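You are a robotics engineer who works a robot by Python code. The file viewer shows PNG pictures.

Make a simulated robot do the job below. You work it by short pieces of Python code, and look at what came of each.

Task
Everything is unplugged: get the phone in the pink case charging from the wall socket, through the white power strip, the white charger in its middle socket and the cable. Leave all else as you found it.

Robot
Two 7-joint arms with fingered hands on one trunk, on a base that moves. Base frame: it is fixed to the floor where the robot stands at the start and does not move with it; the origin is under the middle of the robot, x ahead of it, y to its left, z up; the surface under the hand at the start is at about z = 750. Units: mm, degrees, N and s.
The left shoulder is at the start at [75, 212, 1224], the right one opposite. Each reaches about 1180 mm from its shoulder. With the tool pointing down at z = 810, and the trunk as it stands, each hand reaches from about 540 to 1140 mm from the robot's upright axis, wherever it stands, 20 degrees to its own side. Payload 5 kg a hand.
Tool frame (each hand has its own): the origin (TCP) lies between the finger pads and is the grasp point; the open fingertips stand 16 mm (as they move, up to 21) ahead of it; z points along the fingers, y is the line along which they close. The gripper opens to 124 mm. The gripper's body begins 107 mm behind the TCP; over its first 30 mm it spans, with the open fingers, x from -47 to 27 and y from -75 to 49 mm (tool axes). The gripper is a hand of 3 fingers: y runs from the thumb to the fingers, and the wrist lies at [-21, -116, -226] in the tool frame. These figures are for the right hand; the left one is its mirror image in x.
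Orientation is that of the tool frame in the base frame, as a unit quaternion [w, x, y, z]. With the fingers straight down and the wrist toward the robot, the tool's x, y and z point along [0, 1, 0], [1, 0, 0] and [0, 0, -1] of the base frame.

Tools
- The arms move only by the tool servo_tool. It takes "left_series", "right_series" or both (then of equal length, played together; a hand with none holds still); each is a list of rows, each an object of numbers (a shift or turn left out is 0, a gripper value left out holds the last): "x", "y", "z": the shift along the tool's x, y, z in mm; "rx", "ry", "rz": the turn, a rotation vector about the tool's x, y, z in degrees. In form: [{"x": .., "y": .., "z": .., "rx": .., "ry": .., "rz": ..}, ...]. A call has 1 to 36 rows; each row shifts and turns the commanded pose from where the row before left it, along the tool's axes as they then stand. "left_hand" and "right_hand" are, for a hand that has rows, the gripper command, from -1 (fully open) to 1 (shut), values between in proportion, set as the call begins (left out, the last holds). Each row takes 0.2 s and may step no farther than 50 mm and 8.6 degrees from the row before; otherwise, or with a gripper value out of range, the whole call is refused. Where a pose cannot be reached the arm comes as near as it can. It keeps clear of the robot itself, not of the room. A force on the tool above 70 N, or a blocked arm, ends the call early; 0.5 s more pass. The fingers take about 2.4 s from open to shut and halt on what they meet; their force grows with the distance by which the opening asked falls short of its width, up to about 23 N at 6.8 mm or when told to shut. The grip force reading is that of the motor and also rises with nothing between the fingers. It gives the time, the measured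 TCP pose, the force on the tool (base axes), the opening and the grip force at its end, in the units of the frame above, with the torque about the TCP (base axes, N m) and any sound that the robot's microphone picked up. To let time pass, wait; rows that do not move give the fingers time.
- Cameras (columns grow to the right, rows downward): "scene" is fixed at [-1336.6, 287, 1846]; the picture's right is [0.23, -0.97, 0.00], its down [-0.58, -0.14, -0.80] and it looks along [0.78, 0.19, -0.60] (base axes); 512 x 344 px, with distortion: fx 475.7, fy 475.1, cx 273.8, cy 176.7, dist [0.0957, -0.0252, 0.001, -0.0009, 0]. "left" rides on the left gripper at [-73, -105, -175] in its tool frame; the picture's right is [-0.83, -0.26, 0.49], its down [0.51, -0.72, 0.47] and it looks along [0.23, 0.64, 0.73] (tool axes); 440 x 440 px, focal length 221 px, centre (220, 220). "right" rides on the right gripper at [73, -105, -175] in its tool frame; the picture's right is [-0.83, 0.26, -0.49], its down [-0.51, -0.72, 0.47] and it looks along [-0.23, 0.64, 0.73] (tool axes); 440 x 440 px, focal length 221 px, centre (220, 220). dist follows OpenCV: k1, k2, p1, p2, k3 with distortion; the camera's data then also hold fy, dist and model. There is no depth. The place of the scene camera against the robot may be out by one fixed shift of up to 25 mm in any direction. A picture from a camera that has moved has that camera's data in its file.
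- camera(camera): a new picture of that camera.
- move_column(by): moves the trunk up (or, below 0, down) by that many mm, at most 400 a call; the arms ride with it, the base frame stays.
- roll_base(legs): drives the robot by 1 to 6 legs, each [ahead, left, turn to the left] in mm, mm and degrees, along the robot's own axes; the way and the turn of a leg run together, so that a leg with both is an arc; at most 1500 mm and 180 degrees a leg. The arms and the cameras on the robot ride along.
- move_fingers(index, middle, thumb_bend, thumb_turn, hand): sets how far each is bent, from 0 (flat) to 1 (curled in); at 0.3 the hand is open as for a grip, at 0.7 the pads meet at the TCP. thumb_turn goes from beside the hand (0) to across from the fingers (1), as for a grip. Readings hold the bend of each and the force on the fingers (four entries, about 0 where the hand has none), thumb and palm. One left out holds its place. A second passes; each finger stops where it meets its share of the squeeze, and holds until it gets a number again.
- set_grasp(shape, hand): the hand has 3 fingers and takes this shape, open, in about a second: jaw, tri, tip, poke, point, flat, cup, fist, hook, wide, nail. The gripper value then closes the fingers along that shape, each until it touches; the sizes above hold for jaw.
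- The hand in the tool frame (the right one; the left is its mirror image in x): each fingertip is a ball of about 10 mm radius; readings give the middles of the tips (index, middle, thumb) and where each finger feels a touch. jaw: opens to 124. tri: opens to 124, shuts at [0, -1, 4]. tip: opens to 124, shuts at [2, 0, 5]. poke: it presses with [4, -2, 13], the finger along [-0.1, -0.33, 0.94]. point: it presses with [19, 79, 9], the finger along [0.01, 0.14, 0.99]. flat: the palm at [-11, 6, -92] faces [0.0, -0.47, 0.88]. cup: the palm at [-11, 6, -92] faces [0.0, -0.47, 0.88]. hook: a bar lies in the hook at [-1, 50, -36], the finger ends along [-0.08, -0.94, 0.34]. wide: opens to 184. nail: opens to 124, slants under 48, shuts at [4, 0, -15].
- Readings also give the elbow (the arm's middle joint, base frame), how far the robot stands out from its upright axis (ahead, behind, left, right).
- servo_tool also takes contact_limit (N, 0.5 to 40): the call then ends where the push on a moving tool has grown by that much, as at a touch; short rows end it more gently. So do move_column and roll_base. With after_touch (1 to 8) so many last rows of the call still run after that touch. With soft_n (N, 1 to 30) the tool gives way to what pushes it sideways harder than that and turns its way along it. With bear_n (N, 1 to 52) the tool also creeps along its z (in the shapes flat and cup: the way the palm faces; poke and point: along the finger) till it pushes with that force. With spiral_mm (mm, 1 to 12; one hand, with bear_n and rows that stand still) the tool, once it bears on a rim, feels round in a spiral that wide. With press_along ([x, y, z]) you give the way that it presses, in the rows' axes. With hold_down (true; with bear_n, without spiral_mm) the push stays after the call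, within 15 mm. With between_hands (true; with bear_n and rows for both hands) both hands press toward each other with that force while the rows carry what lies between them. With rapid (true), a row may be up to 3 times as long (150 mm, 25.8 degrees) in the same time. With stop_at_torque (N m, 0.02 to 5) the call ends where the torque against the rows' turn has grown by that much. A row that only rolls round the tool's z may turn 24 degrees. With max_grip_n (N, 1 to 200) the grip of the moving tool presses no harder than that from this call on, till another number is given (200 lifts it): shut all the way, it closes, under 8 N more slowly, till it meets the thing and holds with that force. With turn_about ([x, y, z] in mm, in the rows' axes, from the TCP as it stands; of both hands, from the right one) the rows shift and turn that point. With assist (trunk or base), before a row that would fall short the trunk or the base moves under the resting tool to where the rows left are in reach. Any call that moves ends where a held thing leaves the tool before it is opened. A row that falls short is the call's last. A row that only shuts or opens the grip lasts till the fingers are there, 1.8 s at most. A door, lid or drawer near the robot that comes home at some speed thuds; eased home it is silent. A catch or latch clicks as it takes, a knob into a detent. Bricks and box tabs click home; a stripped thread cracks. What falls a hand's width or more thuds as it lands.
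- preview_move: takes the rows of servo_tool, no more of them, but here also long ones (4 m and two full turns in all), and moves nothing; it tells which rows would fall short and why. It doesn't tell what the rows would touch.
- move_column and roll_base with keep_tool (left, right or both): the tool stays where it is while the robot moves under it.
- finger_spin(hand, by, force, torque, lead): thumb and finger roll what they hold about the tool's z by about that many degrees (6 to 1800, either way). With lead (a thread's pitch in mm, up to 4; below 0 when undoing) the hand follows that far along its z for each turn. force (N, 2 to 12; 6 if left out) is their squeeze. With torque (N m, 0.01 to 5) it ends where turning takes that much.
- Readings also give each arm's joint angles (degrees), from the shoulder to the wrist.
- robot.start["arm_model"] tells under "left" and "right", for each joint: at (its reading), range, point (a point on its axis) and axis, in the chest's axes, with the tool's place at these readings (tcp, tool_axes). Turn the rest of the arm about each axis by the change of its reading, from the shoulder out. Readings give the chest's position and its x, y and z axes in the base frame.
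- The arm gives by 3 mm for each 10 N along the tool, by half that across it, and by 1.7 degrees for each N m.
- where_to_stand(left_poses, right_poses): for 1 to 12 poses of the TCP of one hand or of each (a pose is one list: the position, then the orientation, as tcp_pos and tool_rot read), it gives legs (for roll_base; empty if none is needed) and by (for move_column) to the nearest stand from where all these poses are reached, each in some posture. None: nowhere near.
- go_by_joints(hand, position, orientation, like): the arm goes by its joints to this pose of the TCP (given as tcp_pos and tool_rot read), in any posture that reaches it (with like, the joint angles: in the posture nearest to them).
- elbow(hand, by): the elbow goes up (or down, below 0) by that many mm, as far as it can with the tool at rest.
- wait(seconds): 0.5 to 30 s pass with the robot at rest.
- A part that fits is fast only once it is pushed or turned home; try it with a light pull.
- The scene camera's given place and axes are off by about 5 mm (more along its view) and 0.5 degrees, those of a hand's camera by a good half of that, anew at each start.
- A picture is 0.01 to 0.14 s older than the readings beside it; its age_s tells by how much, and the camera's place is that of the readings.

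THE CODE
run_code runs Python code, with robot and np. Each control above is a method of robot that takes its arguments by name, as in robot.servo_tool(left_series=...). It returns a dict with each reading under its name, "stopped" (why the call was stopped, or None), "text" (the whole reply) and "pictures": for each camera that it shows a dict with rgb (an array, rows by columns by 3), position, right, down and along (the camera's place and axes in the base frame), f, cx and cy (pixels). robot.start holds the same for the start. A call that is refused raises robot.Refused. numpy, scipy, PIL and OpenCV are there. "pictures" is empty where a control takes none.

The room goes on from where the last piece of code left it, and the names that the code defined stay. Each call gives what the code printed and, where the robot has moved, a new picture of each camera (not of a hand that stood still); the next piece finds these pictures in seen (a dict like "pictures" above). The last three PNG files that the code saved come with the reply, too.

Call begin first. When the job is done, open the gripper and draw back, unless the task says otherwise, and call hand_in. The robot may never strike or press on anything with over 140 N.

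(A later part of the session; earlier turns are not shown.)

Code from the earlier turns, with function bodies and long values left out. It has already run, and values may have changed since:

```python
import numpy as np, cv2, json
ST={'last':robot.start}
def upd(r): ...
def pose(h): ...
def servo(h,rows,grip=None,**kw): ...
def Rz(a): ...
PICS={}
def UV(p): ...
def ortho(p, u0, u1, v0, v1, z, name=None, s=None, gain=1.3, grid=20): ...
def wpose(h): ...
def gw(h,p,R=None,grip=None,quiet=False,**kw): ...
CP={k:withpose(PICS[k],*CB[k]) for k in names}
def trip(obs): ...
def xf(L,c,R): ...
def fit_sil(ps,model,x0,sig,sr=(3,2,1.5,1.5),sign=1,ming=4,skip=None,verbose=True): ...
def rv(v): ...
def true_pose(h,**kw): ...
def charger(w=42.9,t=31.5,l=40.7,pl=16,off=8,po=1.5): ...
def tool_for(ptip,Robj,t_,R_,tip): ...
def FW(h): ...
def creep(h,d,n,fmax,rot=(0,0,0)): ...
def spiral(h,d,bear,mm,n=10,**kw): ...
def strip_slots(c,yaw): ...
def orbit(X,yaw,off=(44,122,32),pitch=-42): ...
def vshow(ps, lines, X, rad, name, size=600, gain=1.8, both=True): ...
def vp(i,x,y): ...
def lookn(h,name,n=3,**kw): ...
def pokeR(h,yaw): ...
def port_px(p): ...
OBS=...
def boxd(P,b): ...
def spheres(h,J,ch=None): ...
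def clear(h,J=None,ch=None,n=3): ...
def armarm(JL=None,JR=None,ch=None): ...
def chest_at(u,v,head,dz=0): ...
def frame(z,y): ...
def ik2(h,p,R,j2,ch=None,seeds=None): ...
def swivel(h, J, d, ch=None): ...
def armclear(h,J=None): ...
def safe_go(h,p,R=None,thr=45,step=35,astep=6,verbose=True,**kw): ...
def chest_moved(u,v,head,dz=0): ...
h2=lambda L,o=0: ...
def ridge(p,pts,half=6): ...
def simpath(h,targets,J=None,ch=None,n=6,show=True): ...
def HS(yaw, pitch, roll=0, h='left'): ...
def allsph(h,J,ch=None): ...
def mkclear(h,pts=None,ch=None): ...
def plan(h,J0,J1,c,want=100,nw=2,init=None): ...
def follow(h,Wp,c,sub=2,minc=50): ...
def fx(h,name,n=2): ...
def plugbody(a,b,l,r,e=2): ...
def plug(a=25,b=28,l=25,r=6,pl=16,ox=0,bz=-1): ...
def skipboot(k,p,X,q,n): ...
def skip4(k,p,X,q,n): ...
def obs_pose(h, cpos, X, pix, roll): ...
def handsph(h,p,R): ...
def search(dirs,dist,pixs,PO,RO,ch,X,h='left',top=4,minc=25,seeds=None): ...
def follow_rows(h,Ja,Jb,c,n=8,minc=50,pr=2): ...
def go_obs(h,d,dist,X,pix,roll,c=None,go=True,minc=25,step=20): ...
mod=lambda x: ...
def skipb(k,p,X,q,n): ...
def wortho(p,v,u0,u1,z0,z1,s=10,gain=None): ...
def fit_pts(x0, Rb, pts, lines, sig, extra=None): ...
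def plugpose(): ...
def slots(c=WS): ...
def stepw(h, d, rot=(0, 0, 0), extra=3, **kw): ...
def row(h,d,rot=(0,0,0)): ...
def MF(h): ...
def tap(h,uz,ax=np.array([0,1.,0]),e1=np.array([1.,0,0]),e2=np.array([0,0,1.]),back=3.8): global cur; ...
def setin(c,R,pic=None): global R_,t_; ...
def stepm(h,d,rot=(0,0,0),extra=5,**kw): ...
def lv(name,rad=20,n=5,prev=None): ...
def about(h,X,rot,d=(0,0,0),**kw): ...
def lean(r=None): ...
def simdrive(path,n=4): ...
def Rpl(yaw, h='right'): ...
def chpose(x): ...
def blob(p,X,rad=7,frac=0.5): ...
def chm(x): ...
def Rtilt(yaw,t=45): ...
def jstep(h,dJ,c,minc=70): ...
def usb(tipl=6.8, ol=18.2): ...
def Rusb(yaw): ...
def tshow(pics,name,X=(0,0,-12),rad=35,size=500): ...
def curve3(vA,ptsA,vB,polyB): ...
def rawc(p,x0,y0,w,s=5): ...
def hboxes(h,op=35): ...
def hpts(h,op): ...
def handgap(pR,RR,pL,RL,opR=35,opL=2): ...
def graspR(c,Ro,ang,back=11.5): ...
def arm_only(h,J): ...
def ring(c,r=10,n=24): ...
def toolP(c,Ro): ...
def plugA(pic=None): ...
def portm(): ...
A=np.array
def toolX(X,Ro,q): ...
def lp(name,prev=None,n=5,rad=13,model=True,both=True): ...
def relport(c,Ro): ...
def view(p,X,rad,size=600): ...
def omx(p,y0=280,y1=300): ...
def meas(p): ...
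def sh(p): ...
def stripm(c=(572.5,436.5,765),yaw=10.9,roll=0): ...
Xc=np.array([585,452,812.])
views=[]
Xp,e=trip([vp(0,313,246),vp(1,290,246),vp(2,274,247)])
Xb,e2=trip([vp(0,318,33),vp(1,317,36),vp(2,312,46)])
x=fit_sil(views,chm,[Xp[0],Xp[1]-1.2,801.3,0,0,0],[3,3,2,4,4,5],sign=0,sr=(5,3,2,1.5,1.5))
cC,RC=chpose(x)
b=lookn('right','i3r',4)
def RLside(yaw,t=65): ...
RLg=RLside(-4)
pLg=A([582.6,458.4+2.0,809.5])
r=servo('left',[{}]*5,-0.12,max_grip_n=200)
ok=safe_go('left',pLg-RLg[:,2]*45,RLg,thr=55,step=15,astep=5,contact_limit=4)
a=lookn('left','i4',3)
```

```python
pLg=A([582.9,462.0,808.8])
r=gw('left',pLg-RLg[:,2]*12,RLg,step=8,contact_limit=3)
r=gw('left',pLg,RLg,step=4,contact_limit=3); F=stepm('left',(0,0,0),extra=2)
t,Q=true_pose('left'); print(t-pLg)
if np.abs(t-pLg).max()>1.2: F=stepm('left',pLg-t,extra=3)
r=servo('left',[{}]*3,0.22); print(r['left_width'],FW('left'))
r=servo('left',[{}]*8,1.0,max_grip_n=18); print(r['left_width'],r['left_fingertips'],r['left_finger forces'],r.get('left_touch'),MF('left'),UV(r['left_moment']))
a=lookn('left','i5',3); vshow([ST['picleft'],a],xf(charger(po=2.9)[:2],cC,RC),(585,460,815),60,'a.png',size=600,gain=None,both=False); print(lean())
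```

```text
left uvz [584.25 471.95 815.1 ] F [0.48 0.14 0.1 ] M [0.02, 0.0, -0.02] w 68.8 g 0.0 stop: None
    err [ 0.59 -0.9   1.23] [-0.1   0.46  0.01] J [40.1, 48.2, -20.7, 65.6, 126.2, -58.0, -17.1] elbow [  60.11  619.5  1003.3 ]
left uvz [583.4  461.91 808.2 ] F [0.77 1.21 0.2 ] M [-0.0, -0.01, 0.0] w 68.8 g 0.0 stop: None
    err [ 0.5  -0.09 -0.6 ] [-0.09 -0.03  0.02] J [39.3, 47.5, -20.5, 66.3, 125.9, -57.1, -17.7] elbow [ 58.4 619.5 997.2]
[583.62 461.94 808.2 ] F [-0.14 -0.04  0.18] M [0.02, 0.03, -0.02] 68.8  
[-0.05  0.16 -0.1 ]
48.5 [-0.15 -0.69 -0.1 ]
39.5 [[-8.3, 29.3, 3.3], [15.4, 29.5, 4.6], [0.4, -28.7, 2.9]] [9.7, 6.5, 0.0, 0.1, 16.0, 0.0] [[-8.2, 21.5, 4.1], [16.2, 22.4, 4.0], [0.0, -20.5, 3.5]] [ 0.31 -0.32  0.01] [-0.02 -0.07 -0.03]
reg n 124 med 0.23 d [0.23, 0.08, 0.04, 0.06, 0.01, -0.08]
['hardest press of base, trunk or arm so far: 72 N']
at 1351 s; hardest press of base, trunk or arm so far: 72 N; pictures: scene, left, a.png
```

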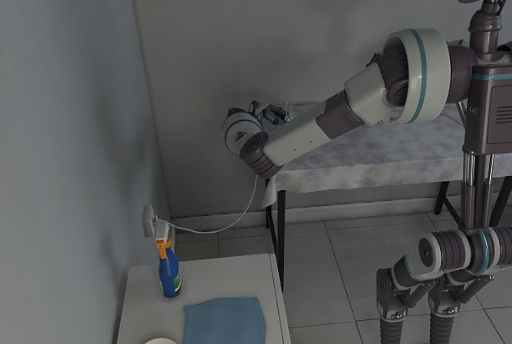

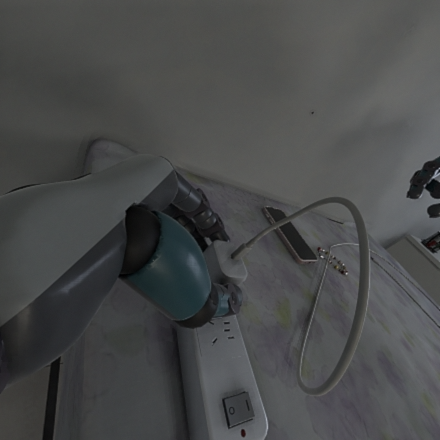

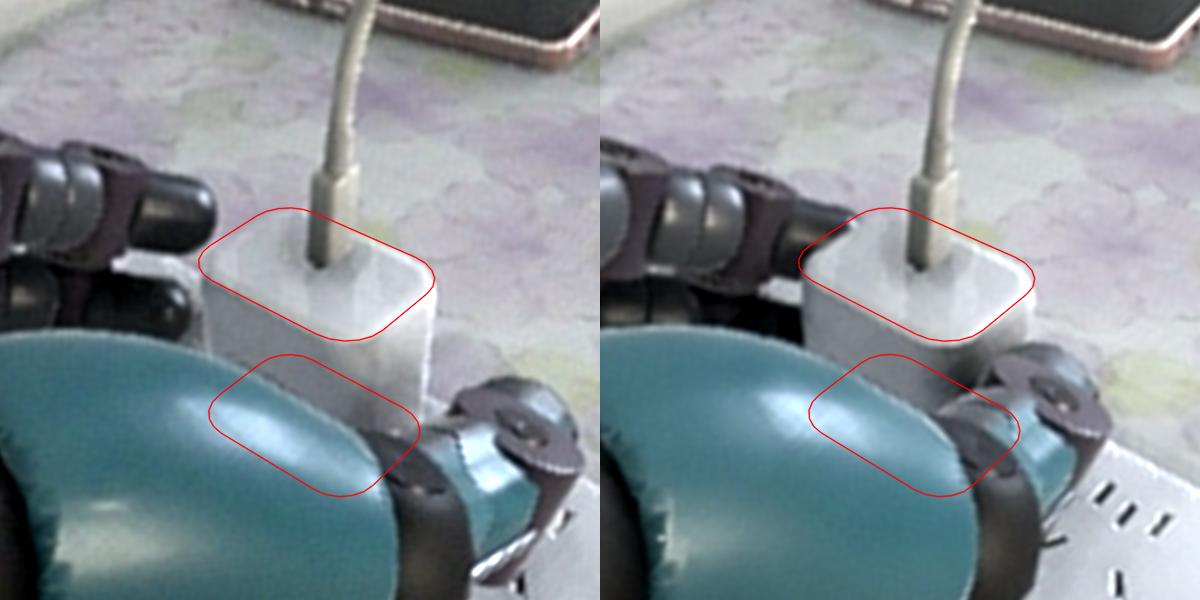

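```python
r=servo('left',[{}]*2,1.0,max_grip_n=22)
cc=cC.copy(); F=MF('left')
for i in range(10):
    d=A([0.2,-3.8,np.clip((F[2]-0.0)*0.15,-0.4,0.4)]); F=about('left',cc,(0,0,1.4),d,extra=3); cc=cc+d
    if np.linalg.norm(F)>8 or ST['last']['stopped']: break
r=ST['last']; print(r['left_fingertips'],r['left_finger forces'],clear('left'),r['left_joint angles'],lean())
a=lookn('left','i6',3); b=lookn('right','i6r',3)
ortho(b,400,820,100,580,780,name='b.png',s=2,gain=1.5,grid=50)
```

```text
[583.67 457.76 808.3 ] F [-0.27  1.48  0.06] M [-0.0, 0.05, -0.13] 37.7  
[584.24 454.99 808.1 ] F [0.38 2.64 3.23] M [0.04, -0.01, -0.16] 38.1  
[584.41 450.87 806.7 ] F [0.11 2.13 0.56] M [0.06, -0.03, -0.2] 38.1  
[583.66 446.56 808.7 ] F [0.17 1.73 0.26] M [0.0, 0.01, -0.15] 38.1  
[584.75 443.17 808.  ] F [0.02 0.83 0.04] M [-0.03, 0.01, -0.13] 38.5  
[583.97 439.93 807.9 ] F [-0.44  0.74  0.09] M [-0.01, -0.12, -0.11] 38.5  
[585.18 435.43 807.  ] F [-0.13  0.72  0.1 ] M [-0.04, -0.07, -0.06] 38.6  
[584.15 432.94 808.7 ] F [-0.01  0.59  0.24] M [-0.03, -0.06, -0.07] 38.5  
[583.99 428.51 807.7 ] F [0.29 1.18 0.01] M [-0.03, -0.07, -0.05] 38.3  
[584.72 423.01 807.3 ] F [0.06 1.2  0.  ] M [0.0, -0.04, -0.05] 38.2  
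[[-7.0, 27.8, 3.6], [16.4, 28.4, 3.8], [-0.5, -29.2, 2.8]] [12.8, 7.6, 0.0, 0.1, 20.3, 0.0] [(4, 'charger', 'hand'), (25, 'strip', 'hand'), (49, 'table', 'hand')] [29.7, 49.4, -19.0, 81.8, 121.7, -34.4, -6.6] ['hardest press of base, trunk or arm so far: 72 N']
reg n 112 med 0.17 d [-0.4, 0.91, 0.42, 0.03, 0.17, -0.1]
reg n 58 med 0.08 d [-0.53, -1.02, -0.27, -0.03, 0.0, 0.09]
at 1362 s; hardest press of base, trunk or arm so far: 72 N; pictures: scene, left, b.png
```

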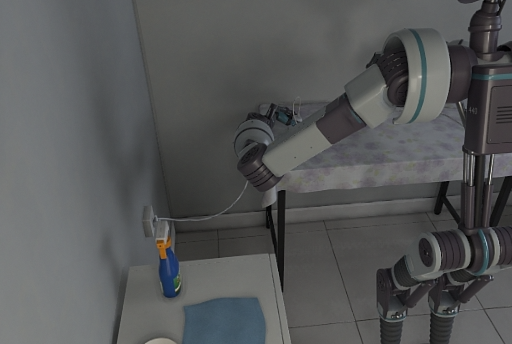

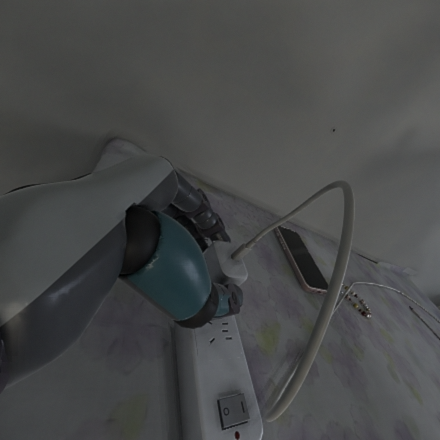

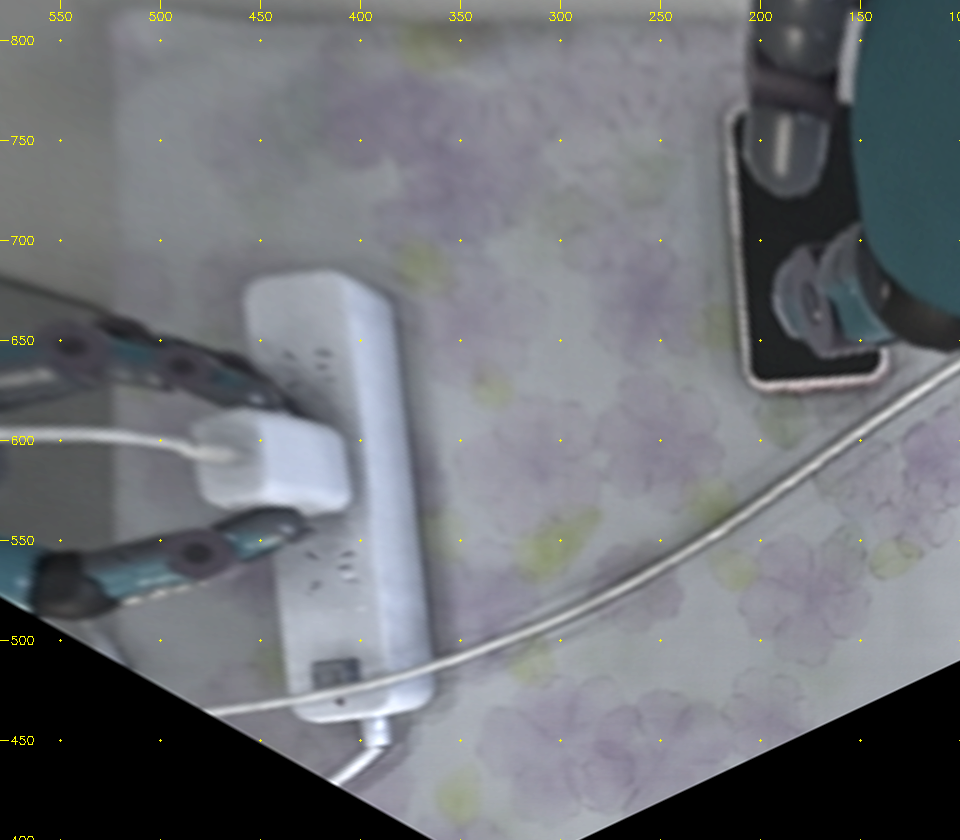

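```python
OBS['strip']=([455,375,750],[690,465,783]); OBS['charger']=([558,398,750],[610,442,850])
yawS=8.5; Up=Rz(yawS)@A([1.,0,0]); Vp=Rz(yawS)@A([0,1.,0]); Rins=np.c_[Vp,Up,[0,0,-1.]]
PORT=A([585.0,417.5,822.0]); cA=PORT+[0,0,1.5]
def gripA(c,Ro,back=14.7,ang=70,roll=4):
    p,R=graspR(c,Ro,ang); R=rv(Ro[:,0]*roll)@R; return c-Ro[:,2]*back-R@A([1.0,-0.8,4.5]),R
p,R=gripA(cA,Rins); print(p,R,'thumb,index z',(p+R@A([-1,-10,4]))[2],(p+R@A([3.5,8,5]))[2],handgap(p,R,*wpose('left'),15,40))
r=servo('right',[{}]*3,0.55); print(r['right_width'])
way=[(p-R[:,2]*130+[0,0,30],R),(p-R[:,2]*45,R),(p,R)]; simpath('right',way)
ok=safe_go('right',*way[0],thr=60,step=20,astep=4)
ok=ok and safe_go('right',*way[1],thr=55,step=12,astep=4,contact_limit=3)
a=lookn('left','i7l',4); b=lookn('right','i7r',4); print(FW('left'),lean())
vs=vshow([a,b],xf(usb(7.3),cA,Rins),PORT+[0,0,14],28,'a.png',size=600,gain=None,both=True)
```

```text
[586.51 413.1  838.74] [[ 0.01  0.99 -0.16]
 [ 0.35  0.15  0.93]
 [ 0.94 -0.07 -0.34]] thumb,index z 837.1375459045884 839.7590584733048 (np.float64(0.0), 0)
28.4
[607.63 292.74 913.1 ] [ 59.  18. -55.  87.  62. -27.  58.] err 0.0 elb [ 230. -265.  951.] worst (138, 'table', 'elbow')
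[593.82 371.44 854.1 ] [ 57.   9. -57.  78.  58. -23.  56.] err 0.0 elb [ 225. -195.  931.] worst (84, 'table', 'hand')
[586.51 413.1  838.74] [ 57.   5. -58.  74.  55. -21.  56.] err 0.0 elb [ 222. -158.  926.] worst (53, 'charger', 'hand')
right uvz [607.41 293.8  912.2 ] F [-0.34 -0.62 -0.1 ] M [0.02, -0.01, -0.02] w 28.5 g 0.1 stop: None
    err [-0.22  1.06 -0.9 ] [ 0.39  0.13 -0.05] J [59.0, 17.6, -54.9, 86.9, 62.5, -27.0, 58.1] elbow [ 230.77 -266.24  951.6 ]
    clear [(138, 'table', 'elbow'), (181, 'bwall', 'hand'), (191, 'charger', 'hand')] worst arm 139 arm-arm (273, 'hand', 'hand')
right uvz [591.54 369.91 857.1 ] F [0.17 0.47 0.  ] M [0.01, -0.04, -0.01] w 28.5 g 0.2 stop: None
    err [-2.28 -1.53  3.  ] [ 0.17 -0.09  0.21] J [57.0, 9.4, -57.0, 78.5, 58.5, -22.9, 55.8] elbow [ 222.1  -197.18  928.5 ]
    clear [(86, 'table', 'hand'), (101, 'charger', 'hand'), (112, 'strip', 'hand')] worst arm 106 arm-arm (186, 'hand', 'hand')
reg n 102 med 0.19 d [-0.5, 0.54, 0.34, 0.1, 0.08, -0.07]
reg n 19 med 0.1 d [0.02, -1.68, -0.41, 0.0, 0.01, 0.22]
[1.03 0.47 1.3 ] ['hardest press of base, trunk or arm so far: 72 N']
at 1375 s; hardest press of base, trunk or arm so far: 72 N; pictures: scene, right, a.png
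```

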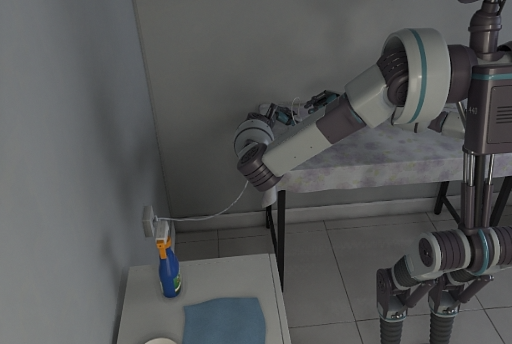

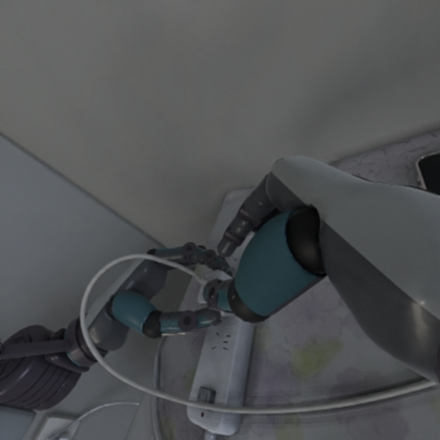

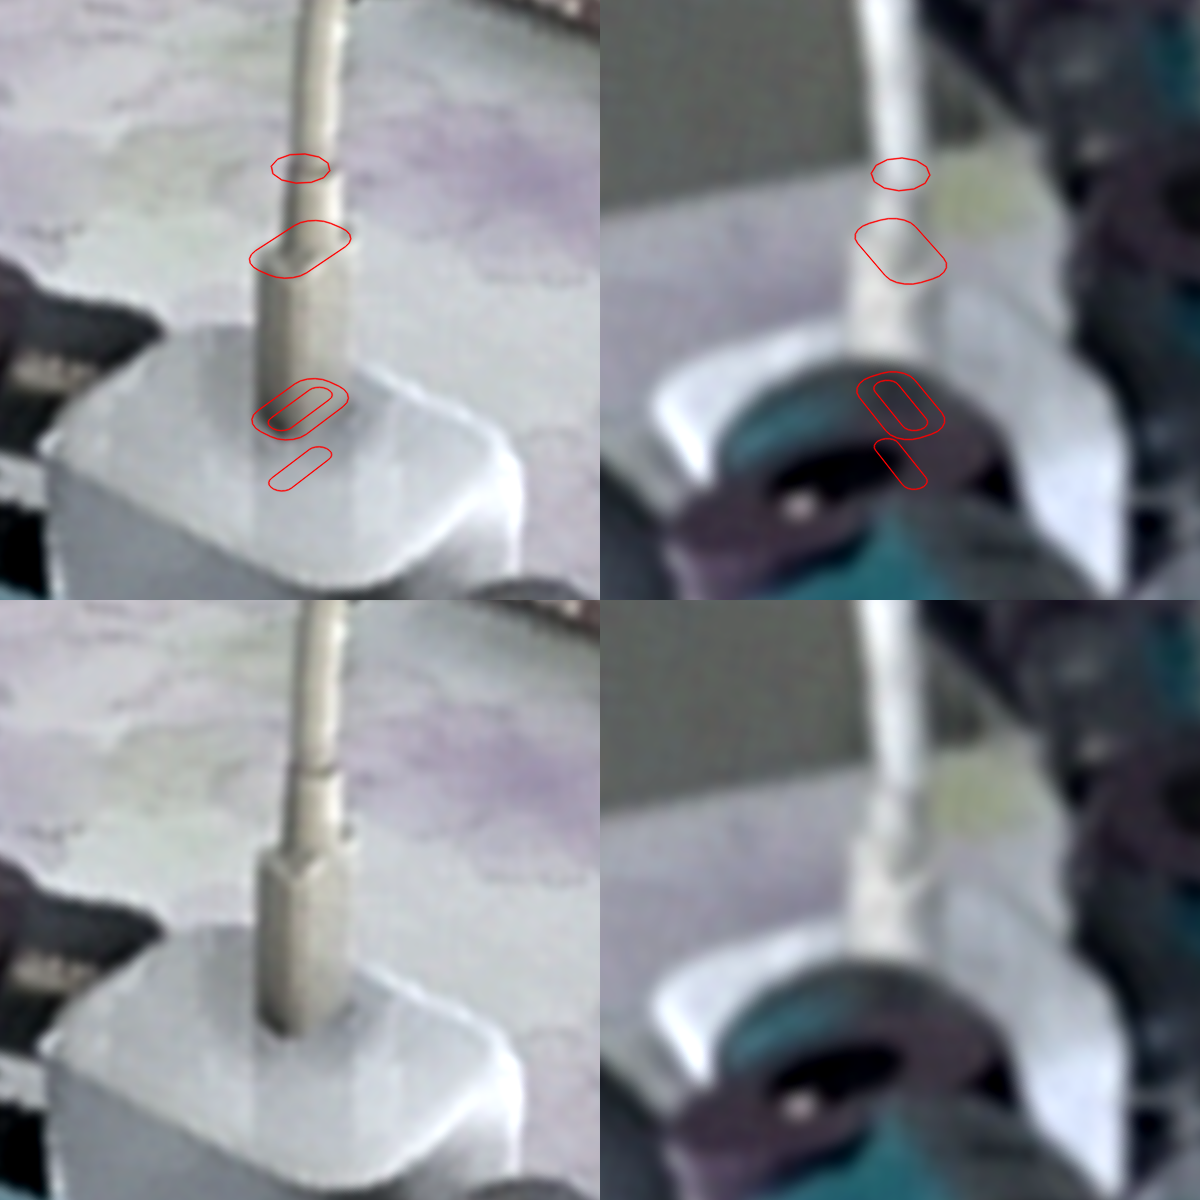

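```python
import inspect
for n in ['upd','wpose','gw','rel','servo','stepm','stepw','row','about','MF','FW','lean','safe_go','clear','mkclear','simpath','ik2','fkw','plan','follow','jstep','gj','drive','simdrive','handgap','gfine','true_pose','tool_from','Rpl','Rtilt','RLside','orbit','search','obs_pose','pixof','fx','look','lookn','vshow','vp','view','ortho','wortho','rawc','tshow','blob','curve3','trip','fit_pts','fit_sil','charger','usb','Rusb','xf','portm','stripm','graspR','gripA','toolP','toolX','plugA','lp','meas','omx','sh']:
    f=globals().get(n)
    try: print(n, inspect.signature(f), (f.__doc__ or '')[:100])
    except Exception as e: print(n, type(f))
print(wpose('right')); print(wpose('left'))
print(cA, Rins, gripA(cA,Rins))
print(ST['last']['text'])
```

```text
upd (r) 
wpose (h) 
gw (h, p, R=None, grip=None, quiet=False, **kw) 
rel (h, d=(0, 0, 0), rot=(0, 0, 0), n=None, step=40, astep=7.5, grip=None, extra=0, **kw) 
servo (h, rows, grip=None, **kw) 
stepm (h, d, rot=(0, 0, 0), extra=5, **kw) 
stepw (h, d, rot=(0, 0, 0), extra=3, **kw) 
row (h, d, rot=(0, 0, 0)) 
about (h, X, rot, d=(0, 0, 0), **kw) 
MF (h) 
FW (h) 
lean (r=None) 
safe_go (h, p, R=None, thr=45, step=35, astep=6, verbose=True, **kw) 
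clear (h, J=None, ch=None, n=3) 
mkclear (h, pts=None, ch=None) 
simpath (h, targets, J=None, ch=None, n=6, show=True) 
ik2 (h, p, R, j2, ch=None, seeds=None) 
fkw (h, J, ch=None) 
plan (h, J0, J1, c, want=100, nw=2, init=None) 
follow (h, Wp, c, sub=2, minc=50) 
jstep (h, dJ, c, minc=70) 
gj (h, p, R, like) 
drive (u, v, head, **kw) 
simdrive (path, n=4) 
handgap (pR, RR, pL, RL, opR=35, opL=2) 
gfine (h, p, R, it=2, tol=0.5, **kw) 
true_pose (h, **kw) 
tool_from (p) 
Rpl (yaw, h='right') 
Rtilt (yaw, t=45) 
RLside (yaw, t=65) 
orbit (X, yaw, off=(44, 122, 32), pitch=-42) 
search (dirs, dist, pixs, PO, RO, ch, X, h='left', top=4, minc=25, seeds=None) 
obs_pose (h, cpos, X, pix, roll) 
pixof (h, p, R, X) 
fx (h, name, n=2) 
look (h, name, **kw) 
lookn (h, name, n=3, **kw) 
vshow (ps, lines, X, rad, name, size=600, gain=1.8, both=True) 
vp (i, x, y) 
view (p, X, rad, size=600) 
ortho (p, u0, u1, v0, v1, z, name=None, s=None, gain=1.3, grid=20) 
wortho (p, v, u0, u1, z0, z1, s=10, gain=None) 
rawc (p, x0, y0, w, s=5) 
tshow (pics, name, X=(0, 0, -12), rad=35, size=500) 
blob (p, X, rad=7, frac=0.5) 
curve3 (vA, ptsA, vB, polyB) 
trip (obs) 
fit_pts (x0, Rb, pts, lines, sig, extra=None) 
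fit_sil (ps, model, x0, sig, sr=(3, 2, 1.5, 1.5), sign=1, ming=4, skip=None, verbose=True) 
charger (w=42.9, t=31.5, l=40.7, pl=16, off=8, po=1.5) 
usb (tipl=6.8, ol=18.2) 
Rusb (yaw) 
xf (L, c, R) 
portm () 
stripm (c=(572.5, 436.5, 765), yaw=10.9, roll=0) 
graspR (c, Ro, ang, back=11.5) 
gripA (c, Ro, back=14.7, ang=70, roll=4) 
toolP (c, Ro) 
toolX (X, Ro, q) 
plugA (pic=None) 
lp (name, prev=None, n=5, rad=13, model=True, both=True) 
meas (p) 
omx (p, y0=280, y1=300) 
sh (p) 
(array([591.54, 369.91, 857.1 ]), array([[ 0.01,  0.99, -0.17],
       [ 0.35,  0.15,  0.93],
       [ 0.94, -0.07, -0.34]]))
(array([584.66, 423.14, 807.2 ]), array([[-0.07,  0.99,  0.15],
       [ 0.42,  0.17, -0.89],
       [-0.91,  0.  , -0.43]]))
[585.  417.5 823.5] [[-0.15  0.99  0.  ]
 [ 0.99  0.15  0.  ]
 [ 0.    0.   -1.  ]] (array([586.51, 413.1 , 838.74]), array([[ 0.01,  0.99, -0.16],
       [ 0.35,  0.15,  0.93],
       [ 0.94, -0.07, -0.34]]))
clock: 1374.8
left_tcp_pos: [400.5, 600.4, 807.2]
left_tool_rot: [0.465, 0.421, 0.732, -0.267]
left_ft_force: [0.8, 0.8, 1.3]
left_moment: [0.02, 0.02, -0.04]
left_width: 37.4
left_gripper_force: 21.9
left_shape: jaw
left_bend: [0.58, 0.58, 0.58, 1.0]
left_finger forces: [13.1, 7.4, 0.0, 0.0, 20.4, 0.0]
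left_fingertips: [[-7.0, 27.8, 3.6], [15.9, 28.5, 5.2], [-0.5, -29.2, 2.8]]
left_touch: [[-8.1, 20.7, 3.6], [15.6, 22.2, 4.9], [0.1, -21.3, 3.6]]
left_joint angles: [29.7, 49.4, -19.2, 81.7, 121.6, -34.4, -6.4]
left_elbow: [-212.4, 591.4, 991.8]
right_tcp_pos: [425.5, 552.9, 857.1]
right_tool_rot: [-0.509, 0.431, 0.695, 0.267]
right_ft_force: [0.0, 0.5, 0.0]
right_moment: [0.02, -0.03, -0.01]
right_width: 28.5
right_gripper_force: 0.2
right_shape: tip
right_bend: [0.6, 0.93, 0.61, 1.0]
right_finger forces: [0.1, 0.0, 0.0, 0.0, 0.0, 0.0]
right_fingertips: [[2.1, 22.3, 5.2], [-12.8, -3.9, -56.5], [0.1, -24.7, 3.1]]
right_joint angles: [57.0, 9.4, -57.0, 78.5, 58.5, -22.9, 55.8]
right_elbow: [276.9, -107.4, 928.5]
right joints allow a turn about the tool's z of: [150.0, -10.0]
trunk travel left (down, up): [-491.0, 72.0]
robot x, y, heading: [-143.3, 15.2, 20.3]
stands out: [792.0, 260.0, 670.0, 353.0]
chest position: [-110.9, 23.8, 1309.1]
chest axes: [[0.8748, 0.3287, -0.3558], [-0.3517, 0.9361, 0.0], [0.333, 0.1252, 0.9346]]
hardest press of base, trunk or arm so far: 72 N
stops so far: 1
at 1375 s; hardest press of base, trunk or arm so far: 72 N; pictures: none, as the robot has not moved
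```

```python
from PIL import Image
def snap(c):
    r=robot.camera(camera=c); return r['pictures'][c]
pl=snap('left'); pr=snap('right'); psn=snap('scene')
im=Image.new('RGB',(1760,880))
im.paste(Image.fromarray(pl['rgb']).resize((880,880),Image.BICUBIC),(0,0))
im.paste(Image.fromarray(pr['rgb']).resize((880,880),Image.BICUBIC),(880,0))
im.save('a.png')
Image.fromarray(psn['rgb']).resize((1536,1032),Image.BICUBIC).save('b.png')
```

```text
at 1375 s; hardest press of base, trunk or arm so far: 72 N; pictures: a.png, b.png
```

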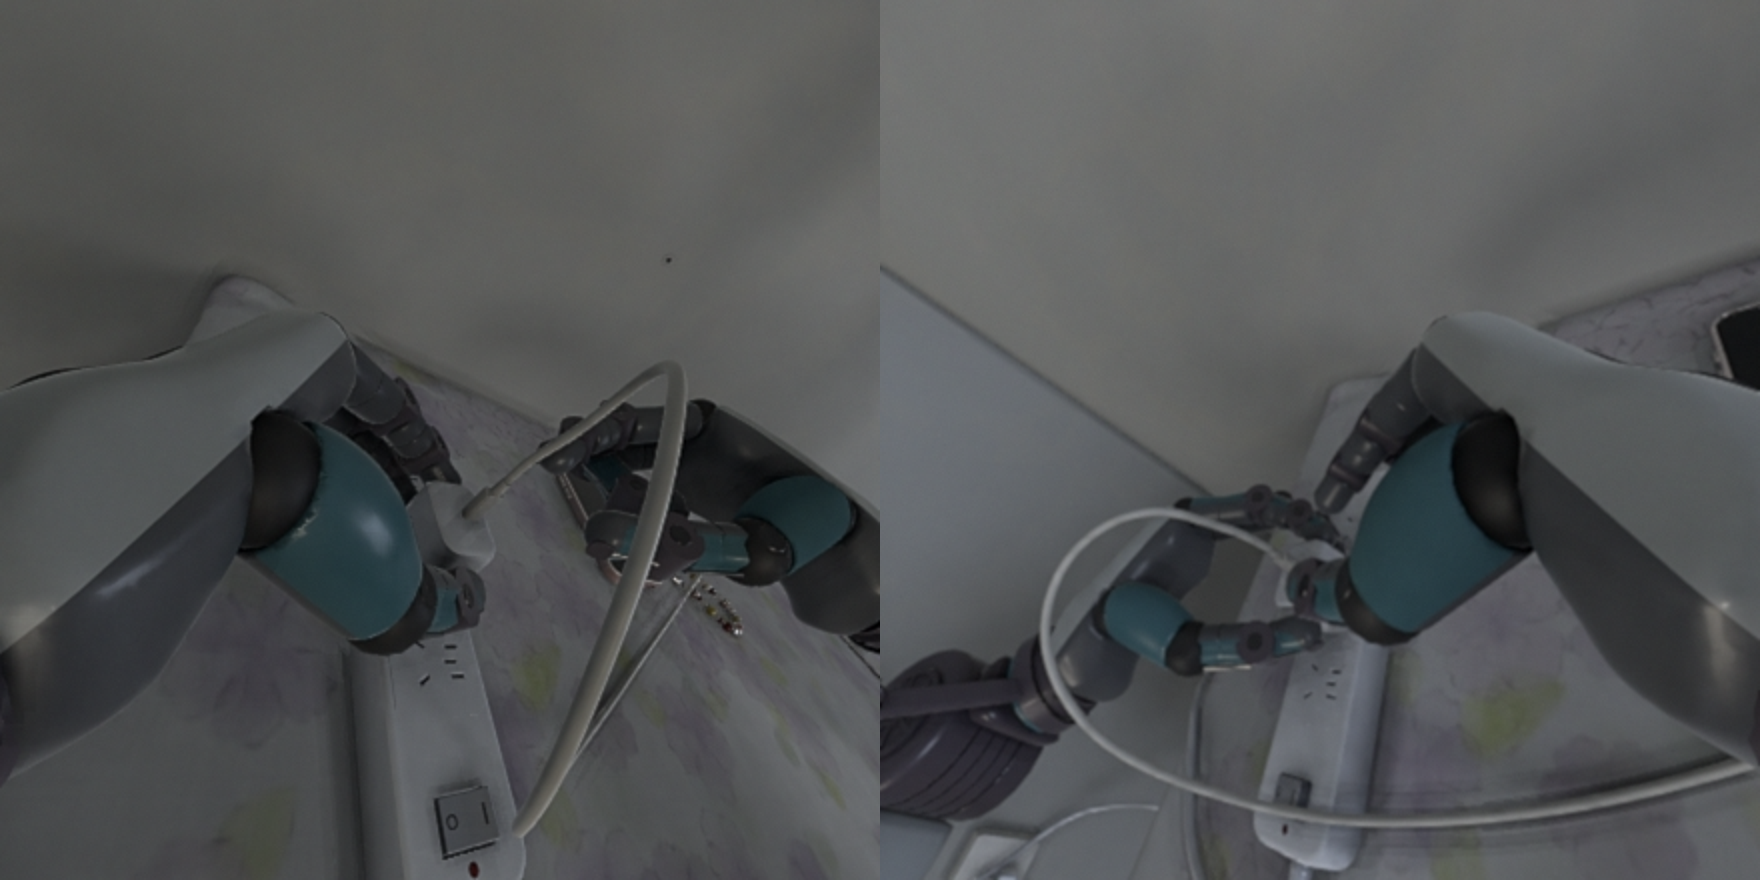

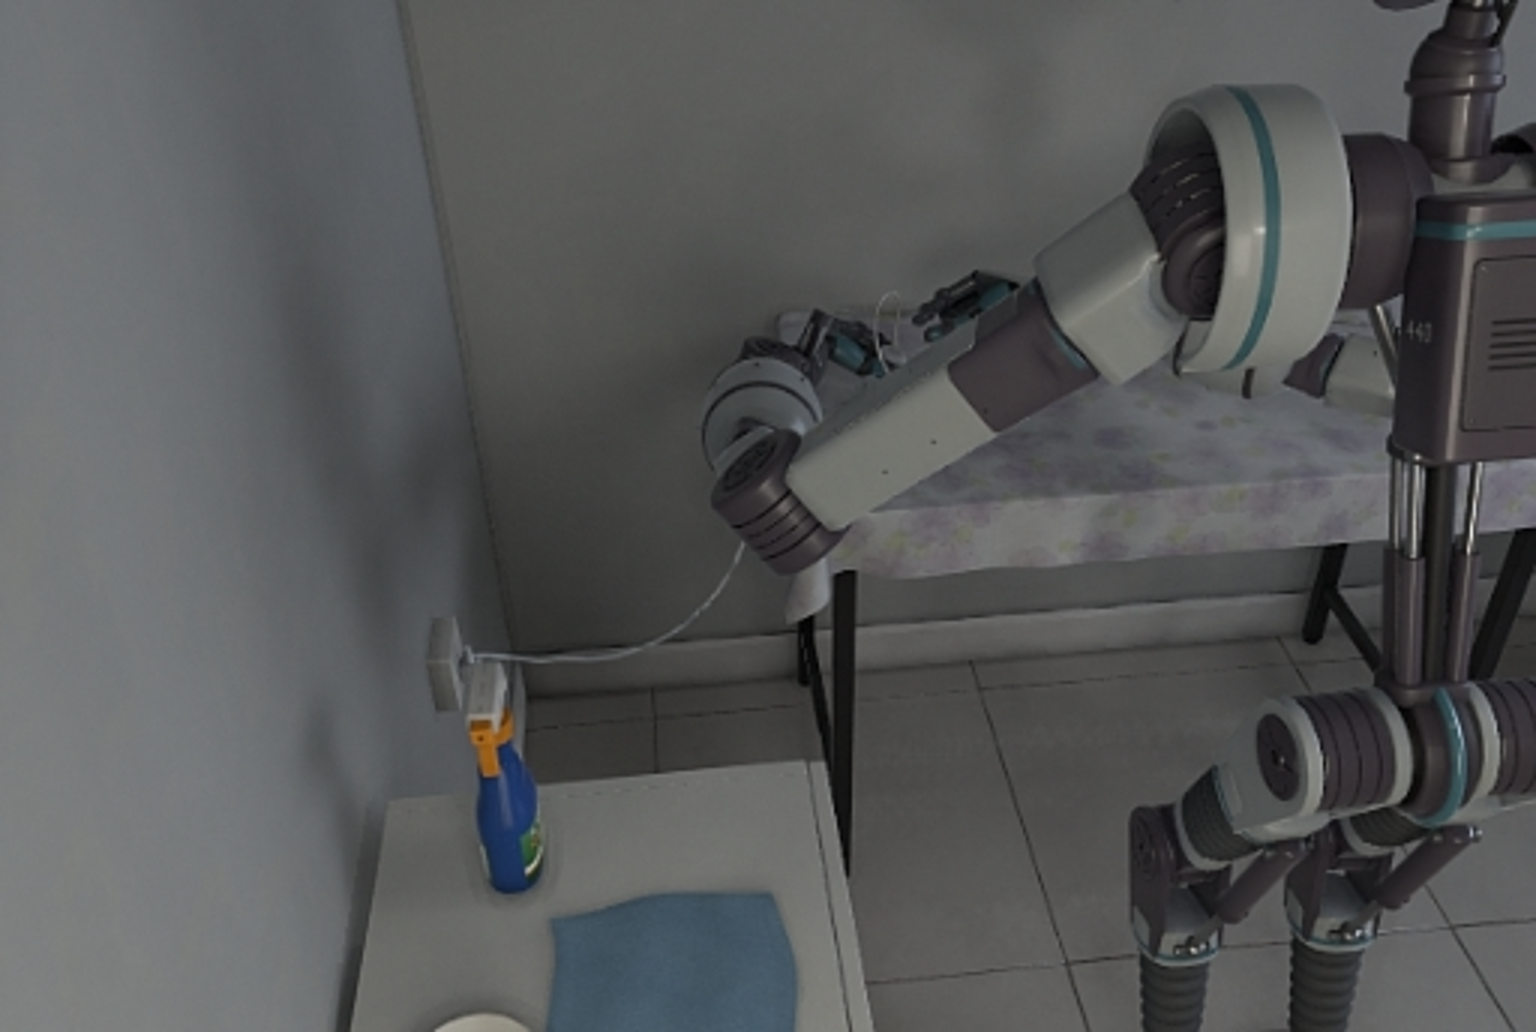

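```python
pG,RG=gripA(cA+[-0.6,-0.6,0],Rins)
r=servo('right',[{}]*4,grip=0.70); print(r['right_width'],r['right_fingertips'])
gw('right',pG-RG[:,2]*15,RG,step=8,contact_limit=2.5)
print(ST['last']['left_ft_force'],clear('right'))
lookn('left','q0',3,verbose=False); lookn('right','q0r',3,verbose=False)
vshow([CP['q0'],CP['q0r']],xf(usb(),cA,Rins),PORT+[0,0,12],35,'a.png',size=700,gain=None)
```

```text
19.1 [[3.2, 17.3, 5.5], [-12.8, -3.9, -56.5], [-0.3, -20.5, 2.9]]
right uvz [588.82 396.74 841.3 ] F [-0.47  0.17 -1.  ] M [0.08, -0.02, 0.01] w 19.1 g 0.1 stop: None
    err [ 0.48 -1.88 -2.56] [-0.34  0.02  0.26] J [57.2, 6.4, -58.0, 74.8, 57.1, -21.7, 55.8] elbow [ 223.44 -172.93  930.3 ]
[0.4, 0.4, 0.4] [(71, 'charger', 'hand'), (71, 'table', 'hand'), (81, 'strip', 'hand')]
Traceback (most recent call last):
  File "code238", line 5, in <module>
    lookn('left','q0',3,verbose=False); lookn('right','q0r',3,verbose=False)
    ~~~~~^^^^^^^^^^^^^^^^^^^^^^^^^^^^^
  File "code48", line 22, in lookn
    p=snap(h,name); a=p['rgb'].astype(np.float32)
TypeError: snap() takes 1 positional argument but 2 were given
at 1378 s; hardest press of base, trunk or arm so far: 72 N; pictures: scene, right
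```

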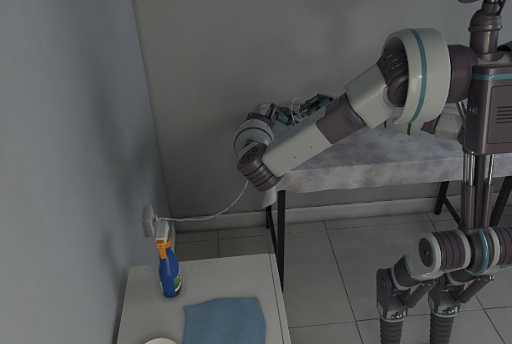

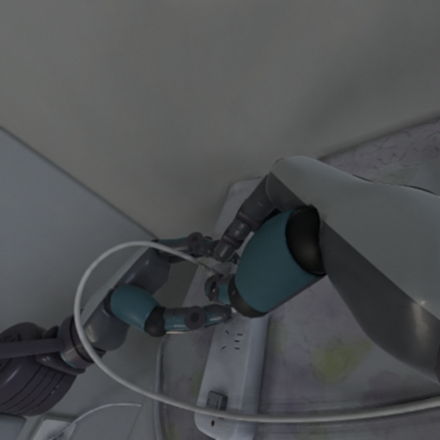

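```python
import linecache,re
def snap(h,name):
    r=robot.camera(camera=h); p=r['pictures'][h]
    p=dict(p); p['hand']=h; p['tcp']=pose(h); PICS[name]=p; return p
lookn('left','q0',3,verbose=False); lookn('right','q0r',3,verbose=False)
def tipsw(h):
    p,R=wpose(h); return [p+R@A(t) for t in ST['last'][h+'_fingertips']]
def ball(c,r=10):
    t=np.linspace(0,2*np.pi,25); z=0*t
    return [c+r*np.c_[np.cos(t),np.sin(t),z]]
T=tipsw('right'); print(T)
vshow([CP['q0'],CP['q0r']],xf(usb(),cA,Rins)+ball(T[0])+ball(T[2]),PORT+[0,0,12],35,'a.png',size=700,gain=None)
```

```text
[array([605.  , 405.57, 841.16]), array([594.23, 339.47, 849.18]), array([568.12, 396.2 , 841.47])]
at 1378 s; hardest press of base, trunk or arm so far: 72 N; pictures: a.png
```

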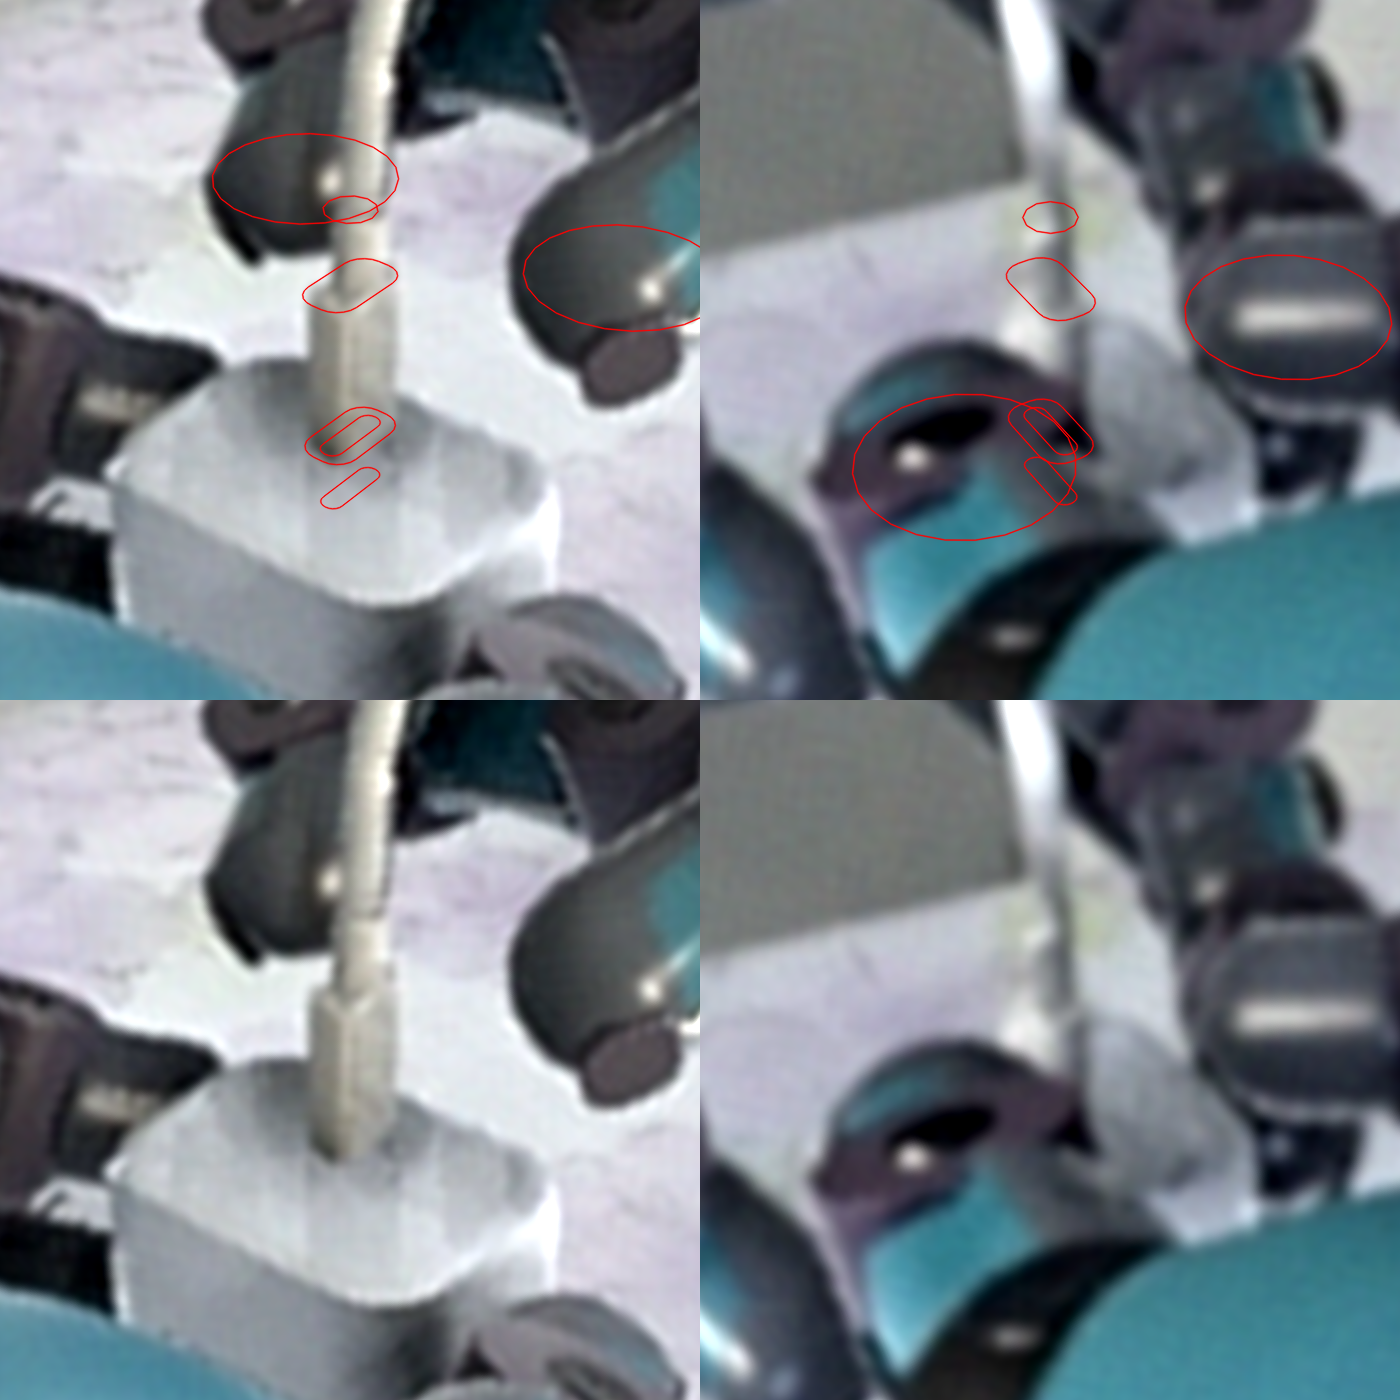

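```python
gw('right',pG+[0,0,0.8],RG,step=4,contact_limit=2.5)
gw('right',pG+[0,0,0.5],RG,step=4,contact_limit=2.5)
print(ST['last']['left_ft_force'],clear('right'))
lookn('left','q1',3,verbose=False); lookn('right','q1r',3,verbose=False)
T=tipsw('right'); print(T, (T[0]+T[2])/2)
vshow([CP['q1'],CP['q1r']],xf(usb(),cA,Rins)+ball(T[0])+ball(T[2]),PORT+[0,0,12],35,'a.png',size=700,gain=None)
```

```text
right uvz [586.35 413.34 840.  ] F [-0.27  0.42 -0.6 ] M [-0.01, -0.02, -0.01] w 19.1 g 0.1 stop: None
    err [0.45 0.83 0.46] [ 0.07 -0.04 -0.17] J [56.5, 4.5, -57.4, 73.8, 54.7, -21.4, 56.7] elbow [ 218.39 -156.65  925.1 ]
right uvz [585.96 411.99 839.5 ] F [ 0.62 -0.34 -1.  ] M [-0.01, 0.04, 0.01] w 19.1 g 0.0 stop: None
    err [ 0.05 -0.51  0.26] [ 0.03  0.01 -0.25] J [56.4, 4.6, -57.4, 73.8, 54.8, -21.3, 56.6] elbow [ 219.69 -156.6   925.2 ]
[-0.4, 0.2, 0.6] [(55, 'charger', 'hand'), (68, 'table', 'hand'), (69, 'strip', 'hand')]
[array([602.22, 420.68, 839.42]), array([590.86, 354.63, 847.02]), array([565.26, 411.64, 839.66])] [583.74 416.16 839.54]
at 1380 s; hardest press of base, trunk or arm so far: 72 N; pictures: scene, right, a.png
```

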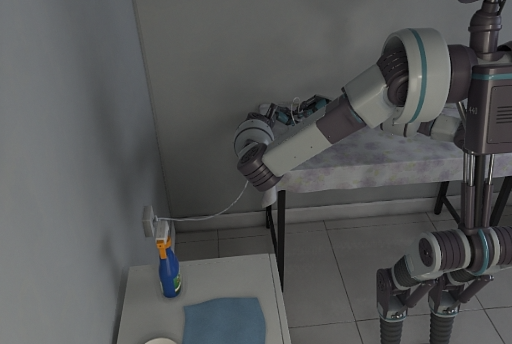

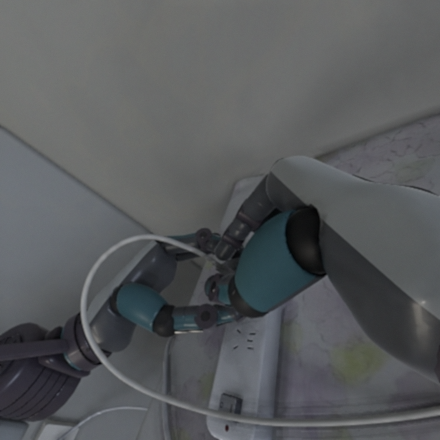

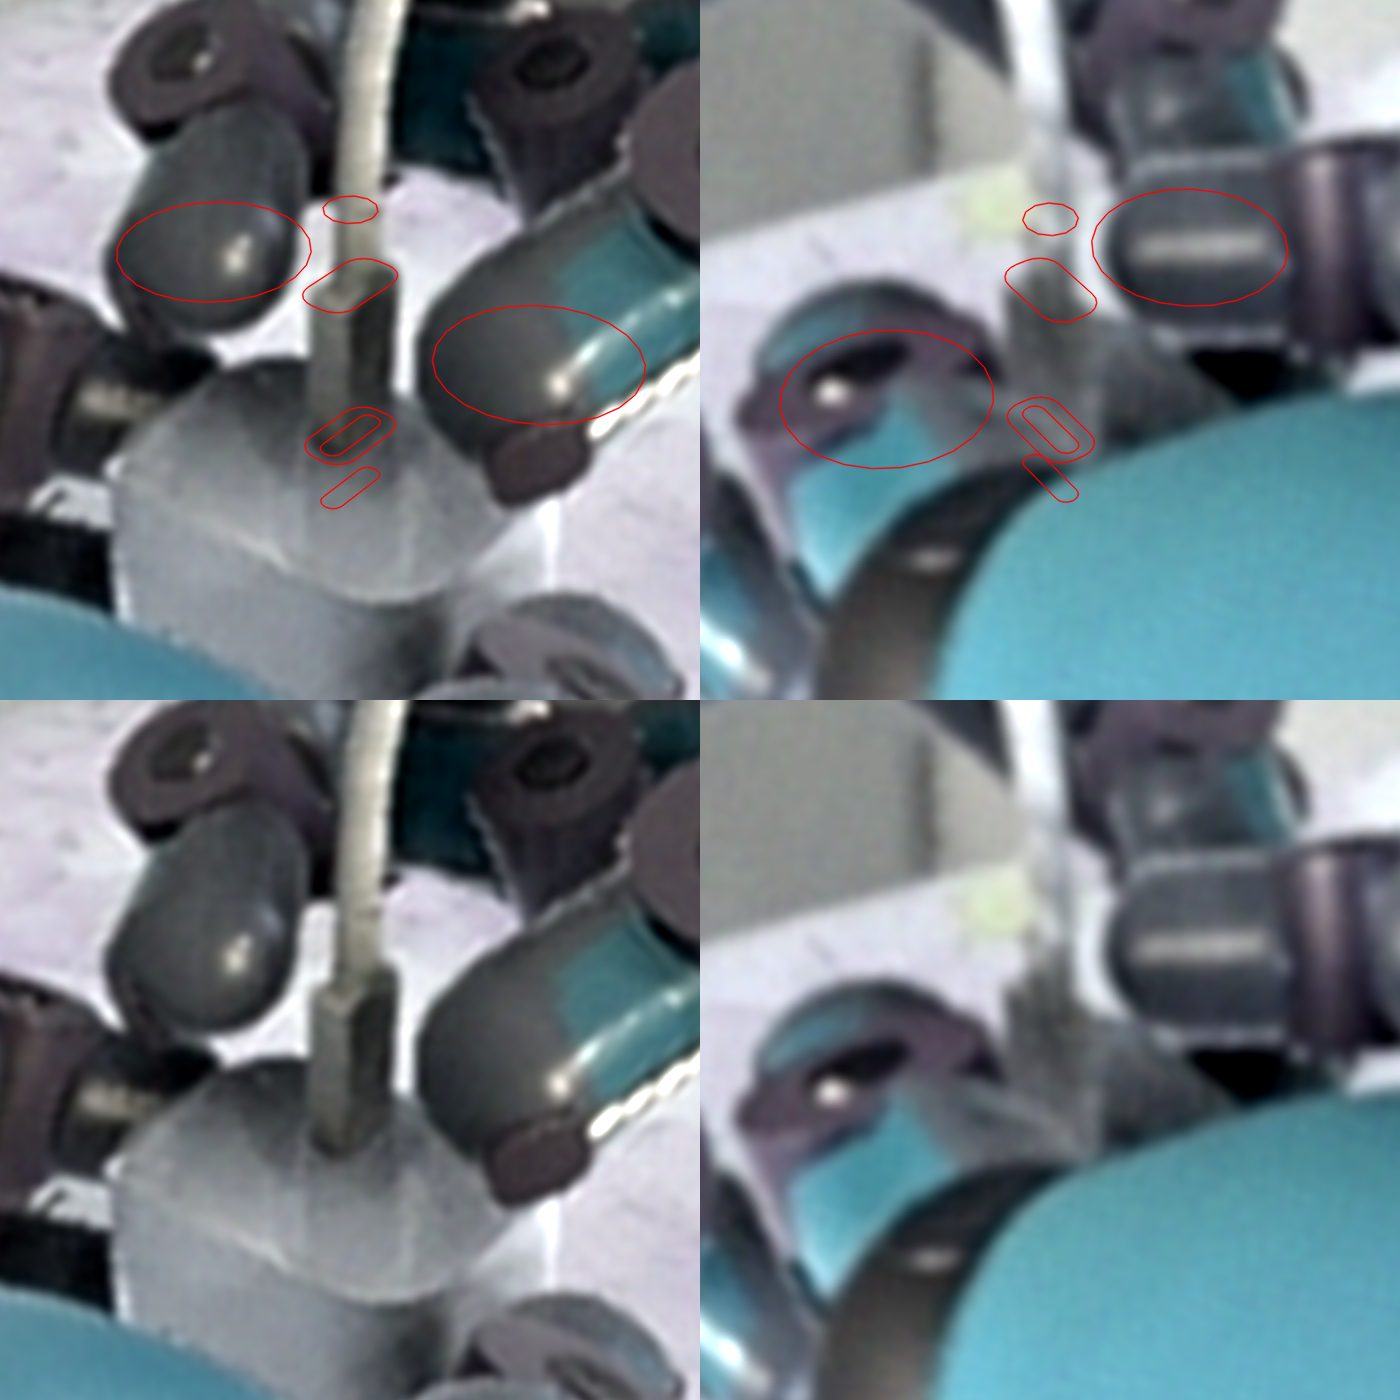

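```python
stepm('right',[0,0,-0.9])
for g in (0.78,0.84):
    r=servo('right',[{}]*5,grip=g,max_grip_n=21); print(r['right_width'],r['right_gripper_force'],r['right_finger forces'],MF('right'),FW('left'))
r=servo('right',[{}]*5,grip=0.88,max_grip_n=21); print(r['right_width'],r['right_gripper_force'],r['right_finger forces'],MF('right'),FW('left'),r['right_touch'])
```

```text
[585.9  412.12 839.6 ] F [ 0.32 -0.02  0.18] M [0.02, 0.0, -0.01] 19.1  
10.8 0.0 [0.1, 0.0, 0.0, 0.0, 0.1, 0.1] [-0.09  0.07 -0.05] [-0.07 -0.19  0.6 ]
7.6 0.1 [0.0, 0.0, 0.1, 0.0, 0.0, 0.0] [0.14 0.13 0.08] [ 0.82 -0.09  0.4 ]
Traceback (most recent call last):
  File "code242", line 4, in <module>
    r=servo('right',[{}]*5,grip=0.88,max_grip_n=21); print(r['right_width'],r['right_gripper_force'],r['right_finger forces'],MF('right'),FW('left'),r['right_touch'])
                                                                                                                                                     ~^^^^^^^^^^^^^^^
KeyError: 'right_touch'
at 1386 s; hardest press of base, trunk or arm so far: 72 N; pictures: scene, right
```

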